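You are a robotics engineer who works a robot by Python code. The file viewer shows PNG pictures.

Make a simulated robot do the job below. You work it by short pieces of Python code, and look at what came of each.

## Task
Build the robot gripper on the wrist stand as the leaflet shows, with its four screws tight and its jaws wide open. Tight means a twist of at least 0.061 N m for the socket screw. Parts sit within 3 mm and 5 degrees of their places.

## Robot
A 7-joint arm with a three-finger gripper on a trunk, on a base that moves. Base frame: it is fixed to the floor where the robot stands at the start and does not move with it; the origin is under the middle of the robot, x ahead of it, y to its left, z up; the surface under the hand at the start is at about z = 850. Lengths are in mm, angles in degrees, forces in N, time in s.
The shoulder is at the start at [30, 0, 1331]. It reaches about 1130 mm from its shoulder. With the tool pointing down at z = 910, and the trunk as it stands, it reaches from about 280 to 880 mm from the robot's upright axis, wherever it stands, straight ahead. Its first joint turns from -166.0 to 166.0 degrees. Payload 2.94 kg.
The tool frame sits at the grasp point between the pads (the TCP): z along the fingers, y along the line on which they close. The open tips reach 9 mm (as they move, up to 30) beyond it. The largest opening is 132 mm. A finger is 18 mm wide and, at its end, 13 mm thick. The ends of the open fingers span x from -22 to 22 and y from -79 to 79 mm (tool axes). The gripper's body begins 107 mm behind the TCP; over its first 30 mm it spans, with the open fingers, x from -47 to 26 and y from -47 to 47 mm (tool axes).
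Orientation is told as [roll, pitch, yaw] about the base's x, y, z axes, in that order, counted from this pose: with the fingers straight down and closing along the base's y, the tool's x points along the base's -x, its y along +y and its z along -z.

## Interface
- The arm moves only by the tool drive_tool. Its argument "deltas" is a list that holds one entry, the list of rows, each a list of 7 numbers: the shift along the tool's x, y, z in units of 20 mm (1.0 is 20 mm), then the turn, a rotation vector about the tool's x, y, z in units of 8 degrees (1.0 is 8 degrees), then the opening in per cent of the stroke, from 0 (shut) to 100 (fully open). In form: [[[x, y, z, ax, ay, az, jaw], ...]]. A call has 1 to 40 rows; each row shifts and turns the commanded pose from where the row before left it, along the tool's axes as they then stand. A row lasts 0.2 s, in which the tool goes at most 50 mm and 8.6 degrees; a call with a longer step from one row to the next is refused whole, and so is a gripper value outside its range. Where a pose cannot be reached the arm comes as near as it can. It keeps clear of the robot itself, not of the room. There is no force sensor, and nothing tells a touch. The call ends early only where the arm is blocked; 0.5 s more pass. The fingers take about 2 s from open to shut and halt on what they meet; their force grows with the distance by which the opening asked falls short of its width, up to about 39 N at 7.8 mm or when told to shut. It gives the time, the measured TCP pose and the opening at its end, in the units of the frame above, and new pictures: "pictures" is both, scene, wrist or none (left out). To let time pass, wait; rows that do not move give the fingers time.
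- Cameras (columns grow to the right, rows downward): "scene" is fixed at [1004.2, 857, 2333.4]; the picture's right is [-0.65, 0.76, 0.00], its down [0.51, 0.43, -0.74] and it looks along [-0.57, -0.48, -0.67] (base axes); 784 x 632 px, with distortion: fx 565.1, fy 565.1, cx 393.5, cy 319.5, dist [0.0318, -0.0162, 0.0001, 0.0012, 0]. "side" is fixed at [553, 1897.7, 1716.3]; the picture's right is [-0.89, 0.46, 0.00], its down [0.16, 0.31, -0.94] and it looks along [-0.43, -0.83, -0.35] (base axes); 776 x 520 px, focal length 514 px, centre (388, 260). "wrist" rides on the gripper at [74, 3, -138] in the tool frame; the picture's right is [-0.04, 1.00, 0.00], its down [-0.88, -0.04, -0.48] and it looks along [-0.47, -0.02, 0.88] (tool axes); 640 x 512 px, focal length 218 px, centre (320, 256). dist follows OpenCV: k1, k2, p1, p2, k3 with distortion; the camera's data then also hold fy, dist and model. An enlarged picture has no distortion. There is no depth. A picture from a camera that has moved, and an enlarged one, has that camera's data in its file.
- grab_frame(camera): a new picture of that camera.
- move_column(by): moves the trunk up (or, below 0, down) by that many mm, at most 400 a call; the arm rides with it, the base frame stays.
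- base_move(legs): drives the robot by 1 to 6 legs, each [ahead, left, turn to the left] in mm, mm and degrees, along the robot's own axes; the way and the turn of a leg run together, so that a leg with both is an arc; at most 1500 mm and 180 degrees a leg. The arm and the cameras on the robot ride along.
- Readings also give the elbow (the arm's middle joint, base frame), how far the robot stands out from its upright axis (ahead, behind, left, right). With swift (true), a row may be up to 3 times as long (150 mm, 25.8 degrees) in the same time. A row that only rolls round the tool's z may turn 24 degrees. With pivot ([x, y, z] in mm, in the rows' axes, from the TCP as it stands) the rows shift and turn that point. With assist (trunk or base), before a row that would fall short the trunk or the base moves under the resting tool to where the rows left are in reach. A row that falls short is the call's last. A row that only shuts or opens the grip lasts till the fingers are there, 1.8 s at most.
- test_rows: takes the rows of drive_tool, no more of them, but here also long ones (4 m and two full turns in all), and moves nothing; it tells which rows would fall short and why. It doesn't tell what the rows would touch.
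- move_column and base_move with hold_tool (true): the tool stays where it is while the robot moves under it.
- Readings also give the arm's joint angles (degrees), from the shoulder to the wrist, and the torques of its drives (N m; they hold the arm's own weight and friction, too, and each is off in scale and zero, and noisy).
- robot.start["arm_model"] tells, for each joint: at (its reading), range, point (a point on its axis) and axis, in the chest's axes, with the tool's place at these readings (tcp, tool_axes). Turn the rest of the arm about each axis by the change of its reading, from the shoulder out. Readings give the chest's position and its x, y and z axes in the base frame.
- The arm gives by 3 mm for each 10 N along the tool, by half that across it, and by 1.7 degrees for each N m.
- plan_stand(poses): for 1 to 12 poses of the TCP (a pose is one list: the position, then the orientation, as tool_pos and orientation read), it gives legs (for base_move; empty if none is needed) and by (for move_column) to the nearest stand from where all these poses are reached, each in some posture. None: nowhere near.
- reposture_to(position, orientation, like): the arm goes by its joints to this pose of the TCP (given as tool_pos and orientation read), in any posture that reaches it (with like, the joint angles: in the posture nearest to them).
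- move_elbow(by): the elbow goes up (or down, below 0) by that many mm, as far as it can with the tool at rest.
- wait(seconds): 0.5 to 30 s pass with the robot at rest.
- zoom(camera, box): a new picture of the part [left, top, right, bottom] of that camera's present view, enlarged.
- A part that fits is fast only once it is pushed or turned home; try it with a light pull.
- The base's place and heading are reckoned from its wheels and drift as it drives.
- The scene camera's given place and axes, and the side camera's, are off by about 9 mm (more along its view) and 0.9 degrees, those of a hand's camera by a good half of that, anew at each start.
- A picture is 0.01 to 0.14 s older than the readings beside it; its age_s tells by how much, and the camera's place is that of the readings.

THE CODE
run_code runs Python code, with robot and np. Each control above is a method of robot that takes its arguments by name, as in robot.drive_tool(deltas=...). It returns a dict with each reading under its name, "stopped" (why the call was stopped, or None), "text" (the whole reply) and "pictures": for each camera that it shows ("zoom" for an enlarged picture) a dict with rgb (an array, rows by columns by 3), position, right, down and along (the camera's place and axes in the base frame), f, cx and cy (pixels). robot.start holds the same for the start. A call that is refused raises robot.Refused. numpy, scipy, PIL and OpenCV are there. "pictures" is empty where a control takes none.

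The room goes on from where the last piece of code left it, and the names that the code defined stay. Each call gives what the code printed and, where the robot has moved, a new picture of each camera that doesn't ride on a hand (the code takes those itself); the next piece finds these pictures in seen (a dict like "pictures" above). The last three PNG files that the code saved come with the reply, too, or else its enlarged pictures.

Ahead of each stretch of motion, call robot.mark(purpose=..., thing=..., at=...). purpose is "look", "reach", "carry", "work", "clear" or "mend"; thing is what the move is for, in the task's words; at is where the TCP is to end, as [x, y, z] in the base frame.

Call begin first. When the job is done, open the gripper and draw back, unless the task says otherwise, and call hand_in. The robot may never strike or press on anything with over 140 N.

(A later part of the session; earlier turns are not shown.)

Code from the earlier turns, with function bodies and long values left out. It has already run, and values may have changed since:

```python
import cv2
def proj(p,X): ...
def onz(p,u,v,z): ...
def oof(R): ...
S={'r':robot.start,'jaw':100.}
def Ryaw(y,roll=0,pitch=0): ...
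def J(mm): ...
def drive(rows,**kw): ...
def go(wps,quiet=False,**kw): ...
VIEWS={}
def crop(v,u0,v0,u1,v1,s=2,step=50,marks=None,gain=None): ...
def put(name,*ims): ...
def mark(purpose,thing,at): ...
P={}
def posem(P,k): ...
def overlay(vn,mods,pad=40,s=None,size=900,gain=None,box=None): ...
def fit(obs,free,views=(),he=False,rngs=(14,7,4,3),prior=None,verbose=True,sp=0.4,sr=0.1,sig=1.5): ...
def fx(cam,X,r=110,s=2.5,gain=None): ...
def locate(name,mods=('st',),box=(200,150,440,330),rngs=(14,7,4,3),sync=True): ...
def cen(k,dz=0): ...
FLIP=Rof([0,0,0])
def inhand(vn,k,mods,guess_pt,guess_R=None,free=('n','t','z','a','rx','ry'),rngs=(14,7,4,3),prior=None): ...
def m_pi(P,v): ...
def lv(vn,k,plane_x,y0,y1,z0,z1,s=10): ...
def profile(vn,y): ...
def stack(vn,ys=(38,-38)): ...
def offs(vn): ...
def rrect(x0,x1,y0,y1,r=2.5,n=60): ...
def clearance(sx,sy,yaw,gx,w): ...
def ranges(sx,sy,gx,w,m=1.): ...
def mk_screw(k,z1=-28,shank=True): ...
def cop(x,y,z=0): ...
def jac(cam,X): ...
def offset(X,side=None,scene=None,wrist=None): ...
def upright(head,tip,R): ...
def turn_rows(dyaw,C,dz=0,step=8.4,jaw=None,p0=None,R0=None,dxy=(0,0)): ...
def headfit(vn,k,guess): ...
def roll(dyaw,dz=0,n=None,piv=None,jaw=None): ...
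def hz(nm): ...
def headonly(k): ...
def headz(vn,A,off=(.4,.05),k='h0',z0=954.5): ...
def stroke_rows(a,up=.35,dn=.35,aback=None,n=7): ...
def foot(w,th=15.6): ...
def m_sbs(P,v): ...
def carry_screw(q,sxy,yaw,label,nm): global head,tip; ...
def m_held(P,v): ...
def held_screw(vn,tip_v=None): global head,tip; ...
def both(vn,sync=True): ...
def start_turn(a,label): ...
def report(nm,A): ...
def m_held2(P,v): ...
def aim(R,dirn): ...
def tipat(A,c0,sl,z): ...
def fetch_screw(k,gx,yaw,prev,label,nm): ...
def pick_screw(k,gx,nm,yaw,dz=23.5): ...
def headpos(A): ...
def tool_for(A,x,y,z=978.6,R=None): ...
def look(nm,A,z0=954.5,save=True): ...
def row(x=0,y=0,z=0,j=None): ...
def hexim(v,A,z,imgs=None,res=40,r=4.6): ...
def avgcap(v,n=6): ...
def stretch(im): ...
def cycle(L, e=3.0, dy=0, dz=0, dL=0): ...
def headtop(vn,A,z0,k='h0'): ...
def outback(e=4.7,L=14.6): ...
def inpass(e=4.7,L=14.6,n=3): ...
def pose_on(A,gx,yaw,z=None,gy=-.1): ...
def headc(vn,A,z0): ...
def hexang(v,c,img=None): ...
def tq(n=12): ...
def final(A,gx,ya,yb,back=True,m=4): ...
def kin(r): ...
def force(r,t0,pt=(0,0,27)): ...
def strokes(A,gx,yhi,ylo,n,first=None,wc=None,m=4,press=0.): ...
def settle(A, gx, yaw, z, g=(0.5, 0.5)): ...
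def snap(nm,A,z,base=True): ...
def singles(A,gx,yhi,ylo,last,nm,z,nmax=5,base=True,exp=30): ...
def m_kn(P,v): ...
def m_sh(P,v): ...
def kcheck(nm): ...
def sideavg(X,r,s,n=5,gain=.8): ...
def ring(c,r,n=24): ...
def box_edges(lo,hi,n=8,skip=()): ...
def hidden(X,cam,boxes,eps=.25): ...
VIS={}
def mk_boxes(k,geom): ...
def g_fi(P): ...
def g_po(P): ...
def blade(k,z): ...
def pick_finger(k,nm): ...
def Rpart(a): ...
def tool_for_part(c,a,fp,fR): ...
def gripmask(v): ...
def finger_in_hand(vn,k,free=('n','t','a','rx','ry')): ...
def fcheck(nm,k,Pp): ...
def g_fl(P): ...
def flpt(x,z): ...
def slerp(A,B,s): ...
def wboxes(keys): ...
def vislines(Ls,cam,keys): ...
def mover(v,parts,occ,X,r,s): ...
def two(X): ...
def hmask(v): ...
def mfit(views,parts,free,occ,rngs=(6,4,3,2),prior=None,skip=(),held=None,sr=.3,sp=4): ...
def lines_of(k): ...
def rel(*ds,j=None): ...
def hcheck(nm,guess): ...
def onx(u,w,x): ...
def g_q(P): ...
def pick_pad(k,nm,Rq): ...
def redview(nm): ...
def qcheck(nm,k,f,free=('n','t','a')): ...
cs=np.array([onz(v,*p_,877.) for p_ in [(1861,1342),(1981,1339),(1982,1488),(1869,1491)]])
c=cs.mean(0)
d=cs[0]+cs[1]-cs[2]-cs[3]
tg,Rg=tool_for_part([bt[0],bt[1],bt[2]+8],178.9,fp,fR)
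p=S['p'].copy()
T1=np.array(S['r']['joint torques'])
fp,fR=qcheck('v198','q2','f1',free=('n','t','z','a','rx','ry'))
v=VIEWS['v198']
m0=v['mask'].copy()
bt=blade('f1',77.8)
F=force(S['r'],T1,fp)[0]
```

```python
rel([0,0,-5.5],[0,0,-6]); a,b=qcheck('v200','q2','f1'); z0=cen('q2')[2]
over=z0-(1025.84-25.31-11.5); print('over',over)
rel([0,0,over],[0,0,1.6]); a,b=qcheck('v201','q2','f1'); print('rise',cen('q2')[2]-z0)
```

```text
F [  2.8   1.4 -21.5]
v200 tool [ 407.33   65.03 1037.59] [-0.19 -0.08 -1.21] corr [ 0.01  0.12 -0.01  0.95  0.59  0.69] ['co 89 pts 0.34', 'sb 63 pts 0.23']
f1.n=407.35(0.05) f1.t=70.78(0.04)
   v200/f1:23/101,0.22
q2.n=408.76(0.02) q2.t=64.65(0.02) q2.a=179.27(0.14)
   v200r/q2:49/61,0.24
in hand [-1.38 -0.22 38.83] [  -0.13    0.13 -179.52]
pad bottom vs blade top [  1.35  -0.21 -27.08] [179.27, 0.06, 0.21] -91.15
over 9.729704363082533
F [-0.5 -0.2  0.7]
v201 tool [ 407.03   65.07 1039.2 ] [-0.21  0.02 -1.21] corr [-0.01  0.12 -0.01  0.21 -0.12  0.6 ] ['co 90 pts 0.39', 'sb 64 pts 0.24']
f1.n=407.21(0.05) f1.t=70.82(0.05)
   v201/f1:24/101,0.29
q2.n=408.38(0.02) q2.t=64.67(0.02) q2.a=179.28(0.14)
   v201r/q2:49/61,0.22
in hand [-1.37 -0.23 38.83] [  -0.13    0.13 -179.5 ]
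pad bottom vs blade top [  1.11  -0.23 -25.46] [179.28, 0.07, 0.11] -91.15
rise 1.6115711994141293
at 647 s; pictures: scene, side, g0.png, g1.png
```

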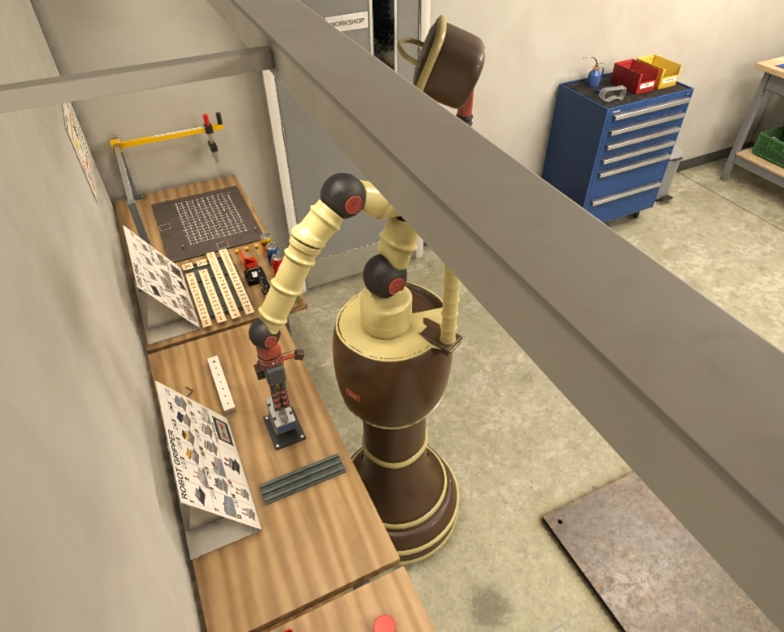

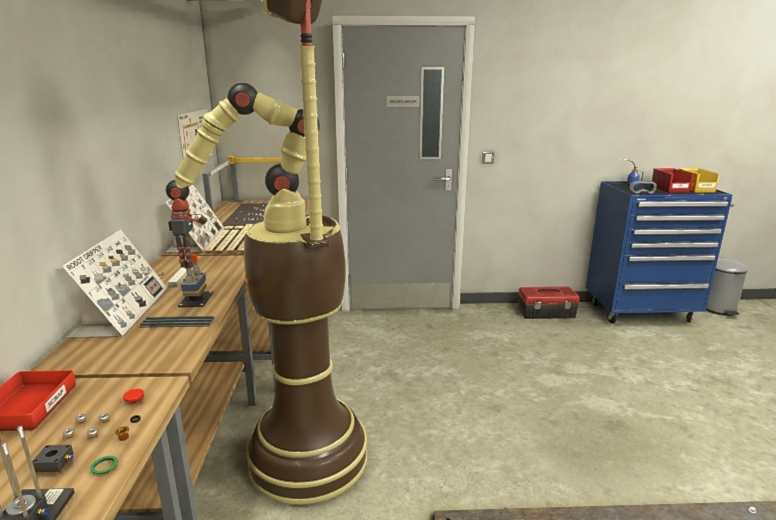

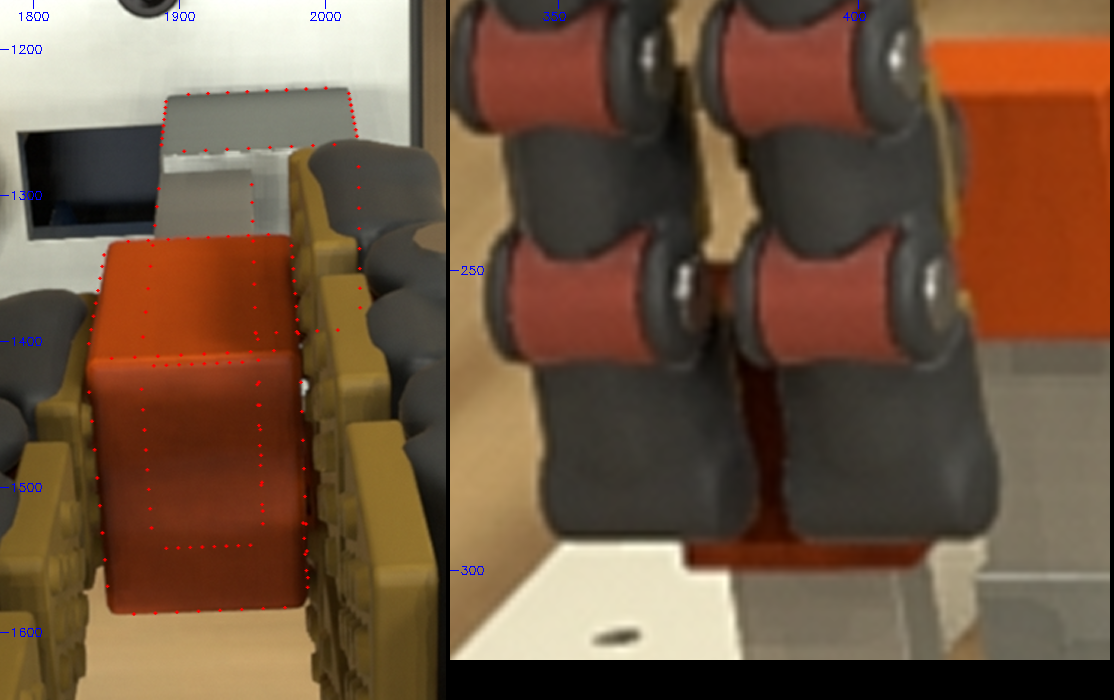

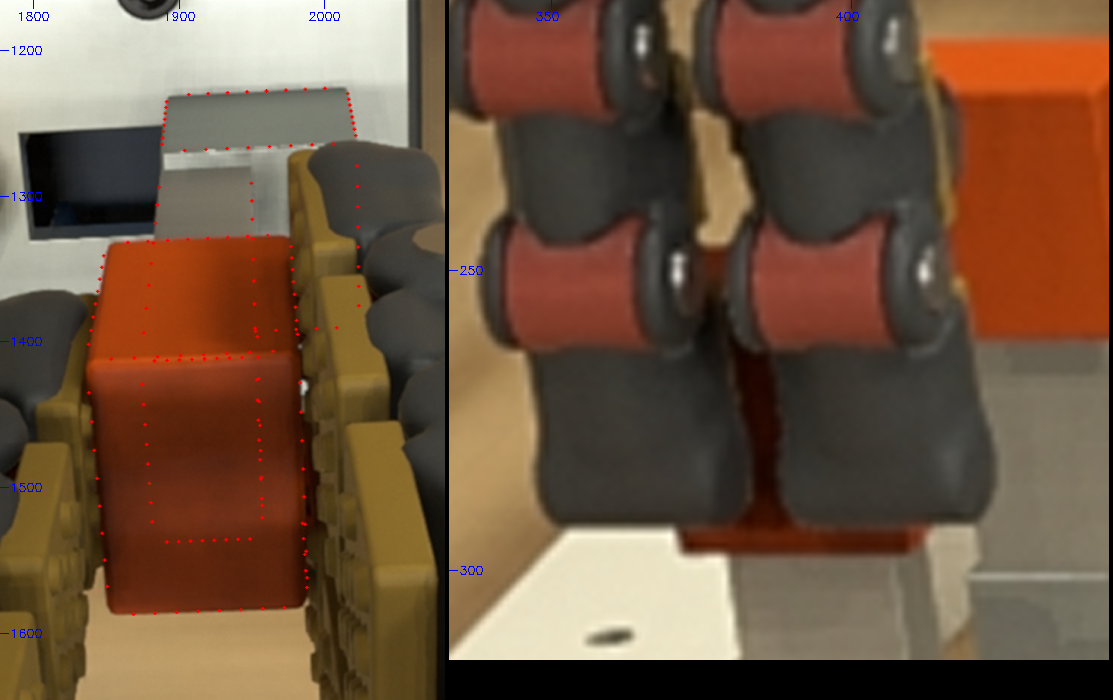

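```python
rel([-1.4,1.0,-.9]); rel([0,.4,-.6]); a,b=qcheck('v202','q2','f1')
rel([0,-.3,-4.5],[-.4,0,-5]); a,b=qcheck('v203','q2','f1')
```

```text
F [-1.3  1.9 -0.1]
v202 tool [ 405.21   66.2  1038.41] [-0.3  -0.04 -1.19] corr [ 0.1   0.06  0.01  0.46  0.08 -0.39] ['co 89 pts 0.44', 'sb 65 pts 0.25']
f1.n=406.91(0.04) f1.t=70.90(0.05)
   v202/f1:23/101,0.17
q2.n=406.61(0.02) q2.t=65.75(0.02) q2.a=179.35(0.15)
   v202r/q2:48/61,0.35
in hand [-1.38 -0.21 38.83] [  -0.13    0.13 -179.46]
pad bottom vs blade top [ -0.36   0.77 -26.25] [179.35, 0.17, 0.17] -91.15
F [ -0.3   1.8 -21.3]
v203 tool [ 406.67   65.59 1037.55] [-0.19 -0.28 -1.21] corr [0.01 0.12 0.09 1.3  0.84 0.75] ['co 91 pts 0.37', 'sb 63 pts 0.27']
f1.n=407.13(0.04) f1.t=70.81(0.04)
   v203/f1:25/101,0.29
q2.n=408.24(0.02) q2.t=65.21(0.02) q2.a=179.34(0.14)
   v203r/q2:49/61,0.27
in hand [-1.39 -0.22 38.83] [  -0.13    0.13 -179.45]
pad bottom vs blade top [  1.05   0.32 -27.11] [179.34, 0.06, 0.41] -91.15
at 649 s; pictures: scene, side, g2.png, g3.png
```

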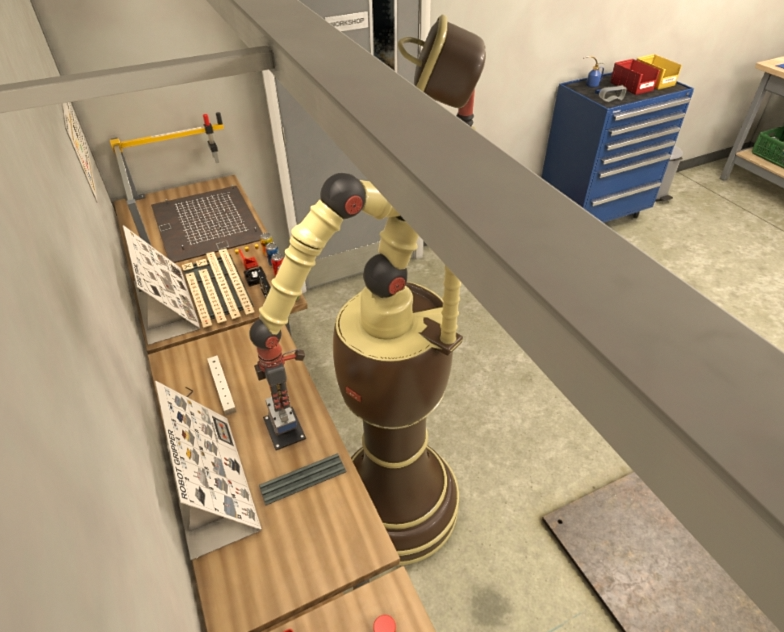

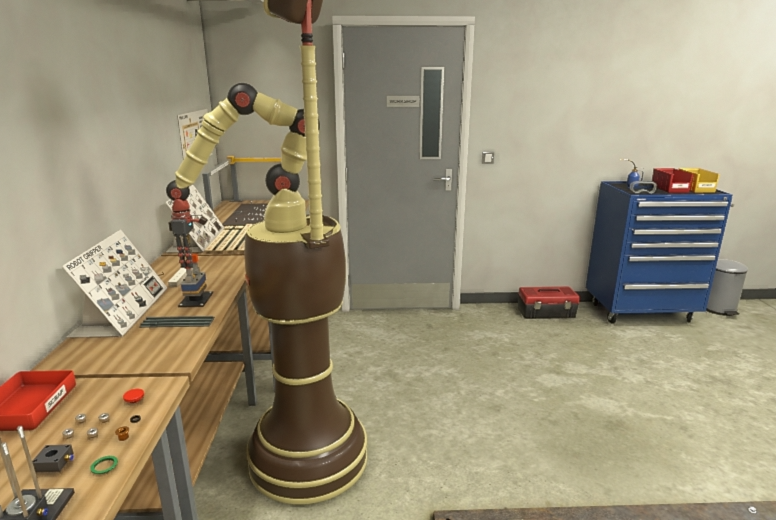

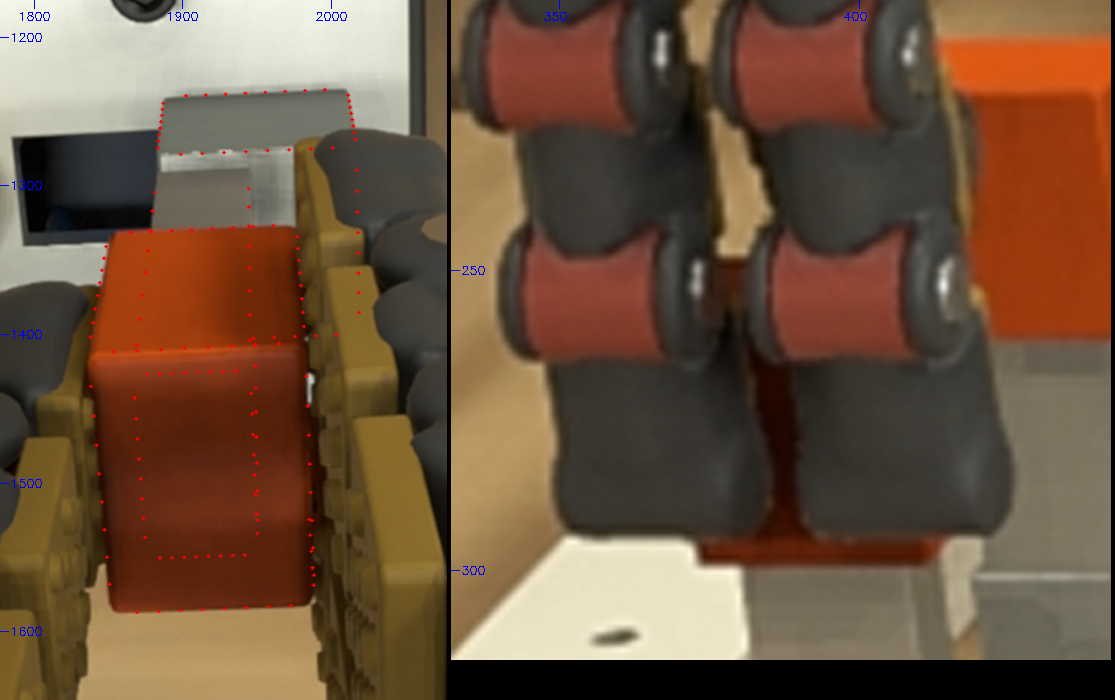

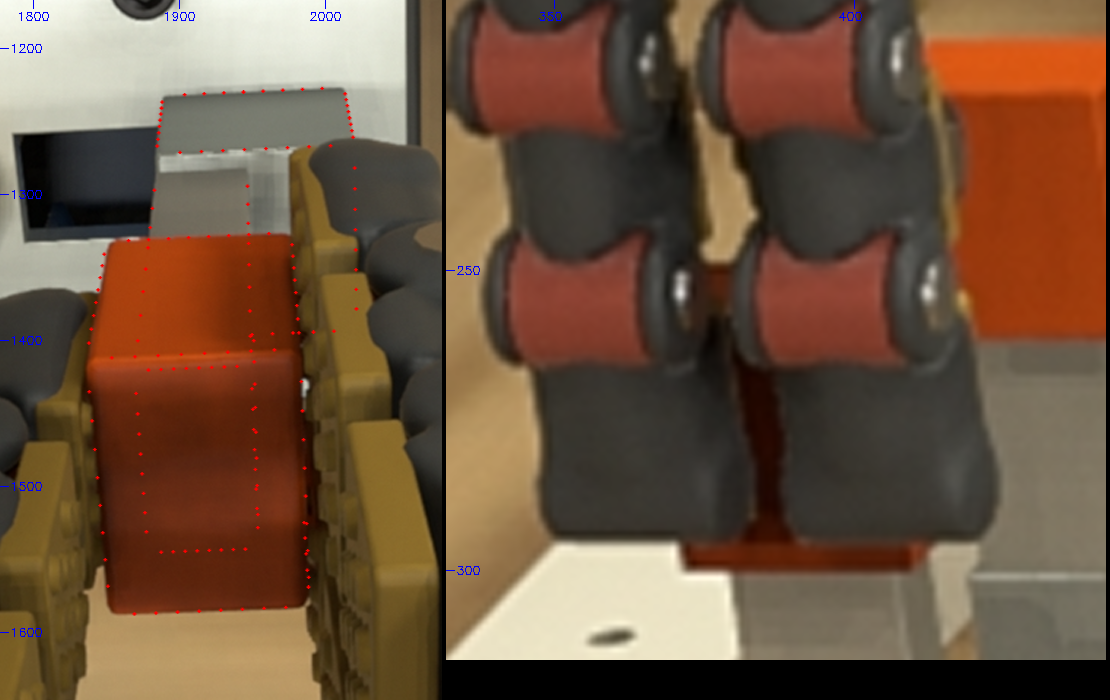

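```python
mark('clear','red pad',[385,30,1150])
drive([row(0,0,-7.8),row(0,0,0,J(32))])
p=np.array([406.2,65.6,1037.6]); S['p']=p
go([(p+[0,0,50],S['R'],20),(np.array([385,30,1150.]),S['R'],25)],blend=20,jaw=100,jaw_at=.4)
v=locate('v204',('co','sb'),box=(220,130,420,300)); v['gmin']=4; VIS.clear()
P.update({'q1.n':405.6,'q1.t':-6.5,'q1.z':998.85,'q1.rx':0,'q1.ry':0,'q2.n':407.3,'q2.t':65.,'q2.z':998.8,'q2.rx':0,'q2.ry':0})
fit([('v204','q1'),('v204','q2')],['q1.n','q1.t','q1.a','q2.n','q2.t','q2.a'],rngs=(10,6,4,3),sig=.8)
fit([('v204','f1'),('v204','f2')],['f1.n','f1.t','f2.n','f2.t'],rngs=(5,3),sig=.8)
R,c=posem(P,'co')
for k in('f1','f2','q1','q2'): print(k,(R.T@(cen(k)-c)).round(2),round(P[k+'.a']-P['co.a'],1))
u,w=proj(v,c+[0,0,20]); put('z1.png',crop(v,u-420,w-300,u+420,w+300,1.5))
put('z2.png',fx('side',c+[0,0,-5],165,3),fx('scene',c+[0,0,-5],165,3))
```

```text
t 651.8 B [ 382.6   29.2 1148.6] ori [-0.1 -0.1 -1.1] w 131.3 stop None q [21.7, -36.4, 69.6, 100.5, 0.1, 46.1, 3.6] tq [1.94, -12.44, -20.01, -12.3, 0.05, -0.17, -0.14]
  err [-2.43 -0.78 -1.4 ] rows 8
v204 tool [ 383.17   30.23 1149.31] [ 0.13 -0.02 -1.11] corr [ 0.23  0.07 -0.01  0.6   1.01  0.71] ['co 139 pts 0.27', 'sb 62 pts 0.19']
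q1.n=406.19(0.05) q1.t=-6.21(0.04) q1.a=176.96(0.23) q2.n=407.68(0.04) q2.t=65.51(0.04) q2.a=179.47(0.23)
   v204/q1:65/72,0.47 v204/q2:54/72,0.33
f1.n=407.14(0.06) f1.t=70.75(0.04) f2.n=405.46(0.05) f2.t=-12.32(0.05)
   v204/f1:58/112,0.25 v204/f2:58/112,0.33
f1 [-0.2  41.41  1.38] -90.4
f2 [ -0.75 -41.67   1.4 ] 89.0
q1 [ -0.1  -35.56  52.2 ] 177.7
q2 [ 0.41 36.18 52.15] 180.2
at 652 s; pictures: scene, side, z1.png, z2.png
```

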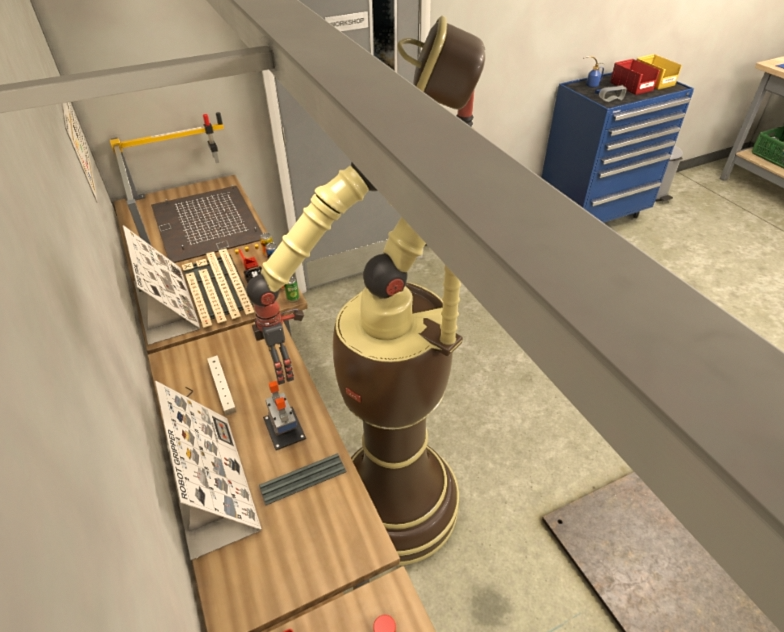

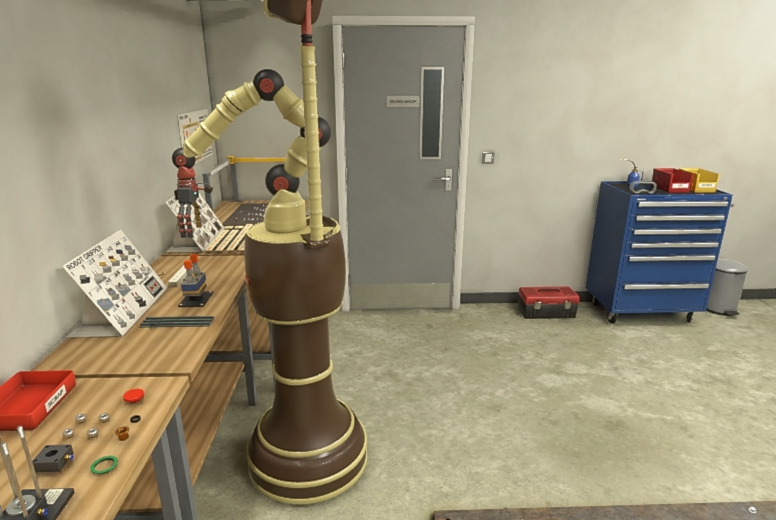

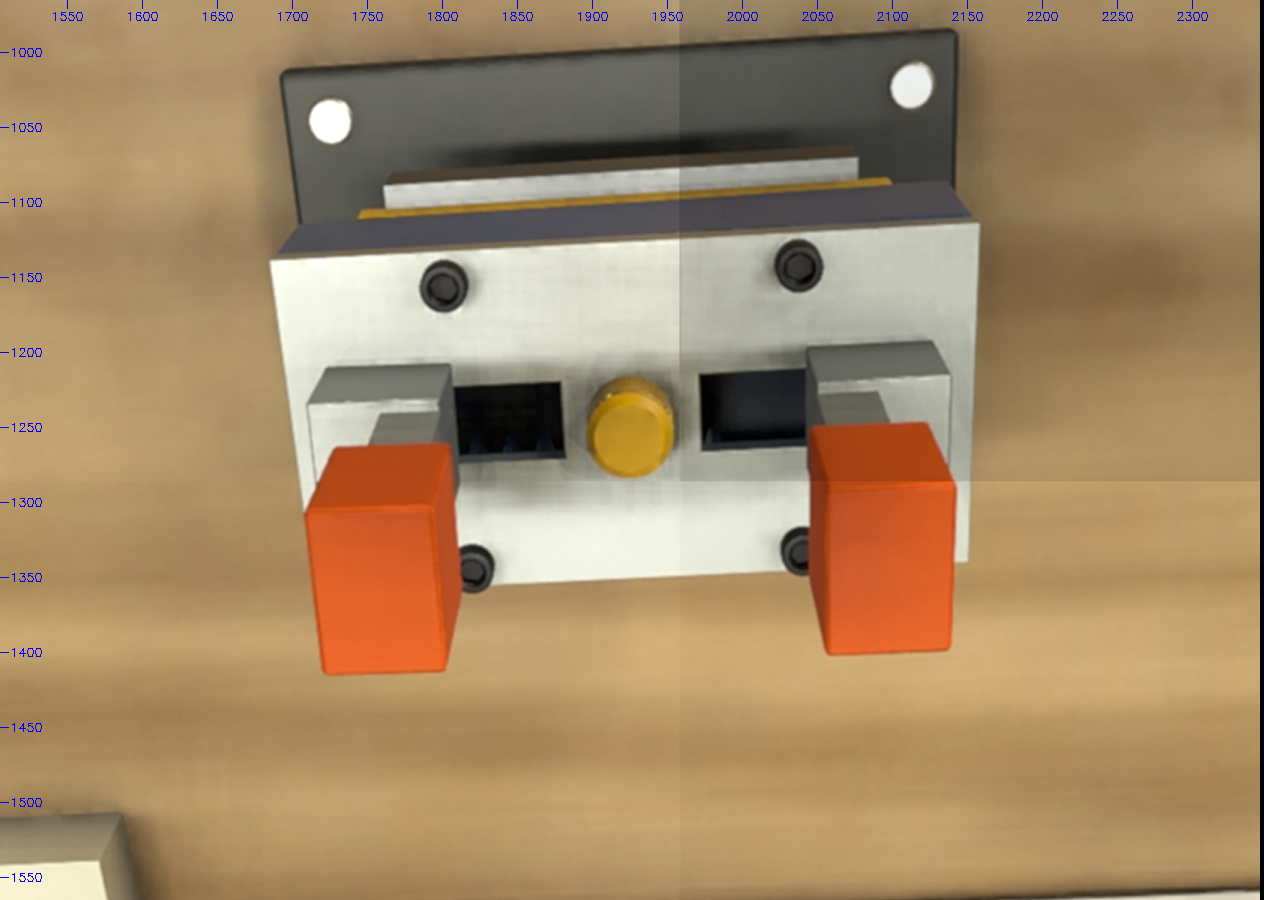

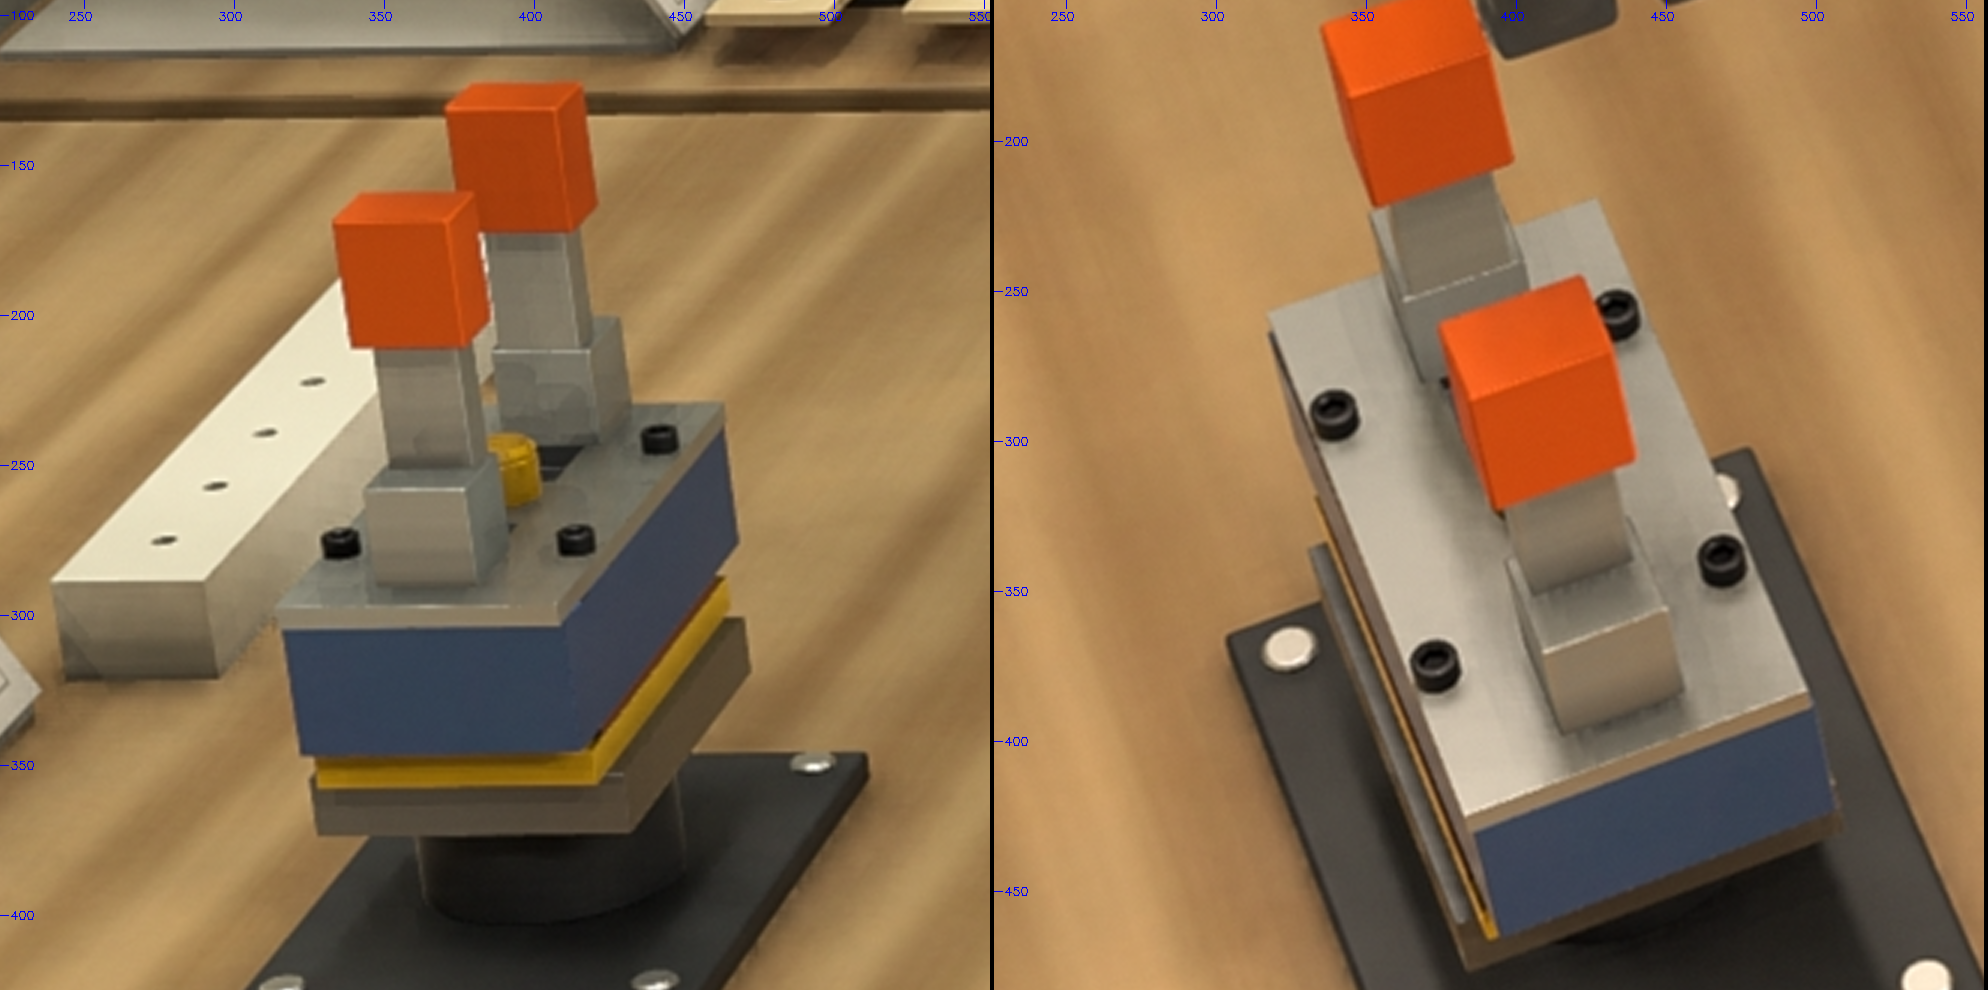

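```python
print('stand yaw',P['st.a'],'cover',P['co.a'])
ims=[]
for cam in('scene','side'):
    a=robot.start['pictures'][cam]['rgb']; b=robot.grab_frame(camera=cam)['pictures'][cam]['rgb']
    box=(100,170,420,632) if cam=='scene' else (0,170,330,520)
    for im in(a,b): ims.append(cv2.resize(im[box[1]:box[3],box[0]:box[2]],None,fx=2,fy=2,interpolation=cv2.INTER_CUBIC))
put('y1.png',ims[0],ims[1]); put('y2.png',ims[2],ims[3])
```

```text
stand yaw -0.5389436962493137 cover -0.7830481666278312
at 652 s; pictures: y1.png, y2.png
```

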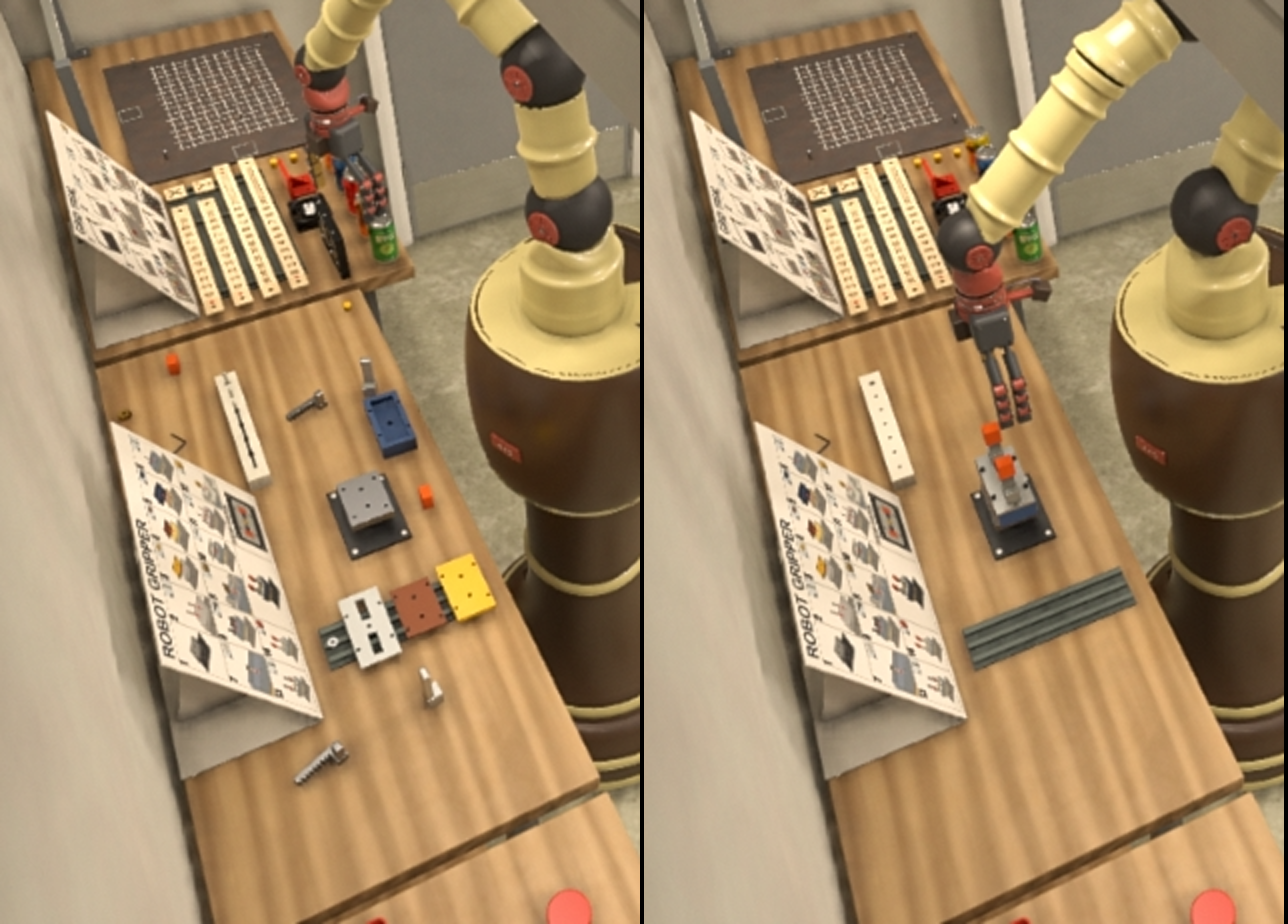

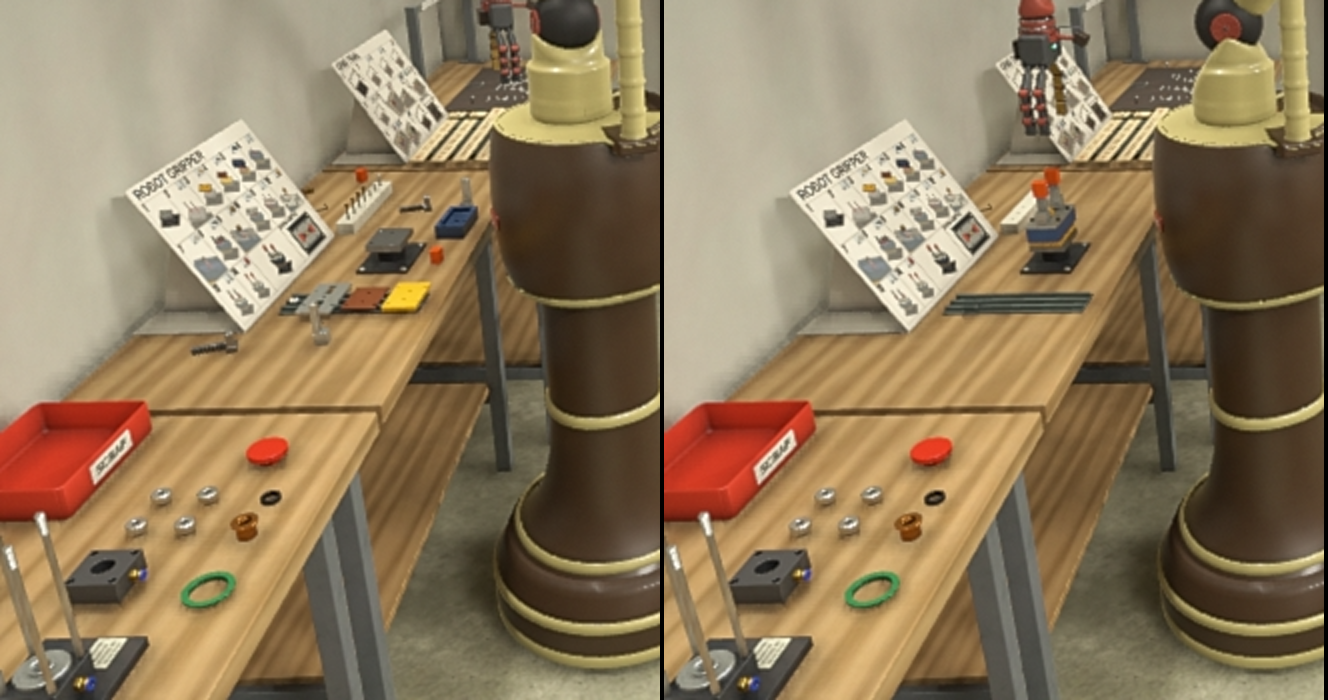

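Request:
hand_in()

```text
Handed in.
```

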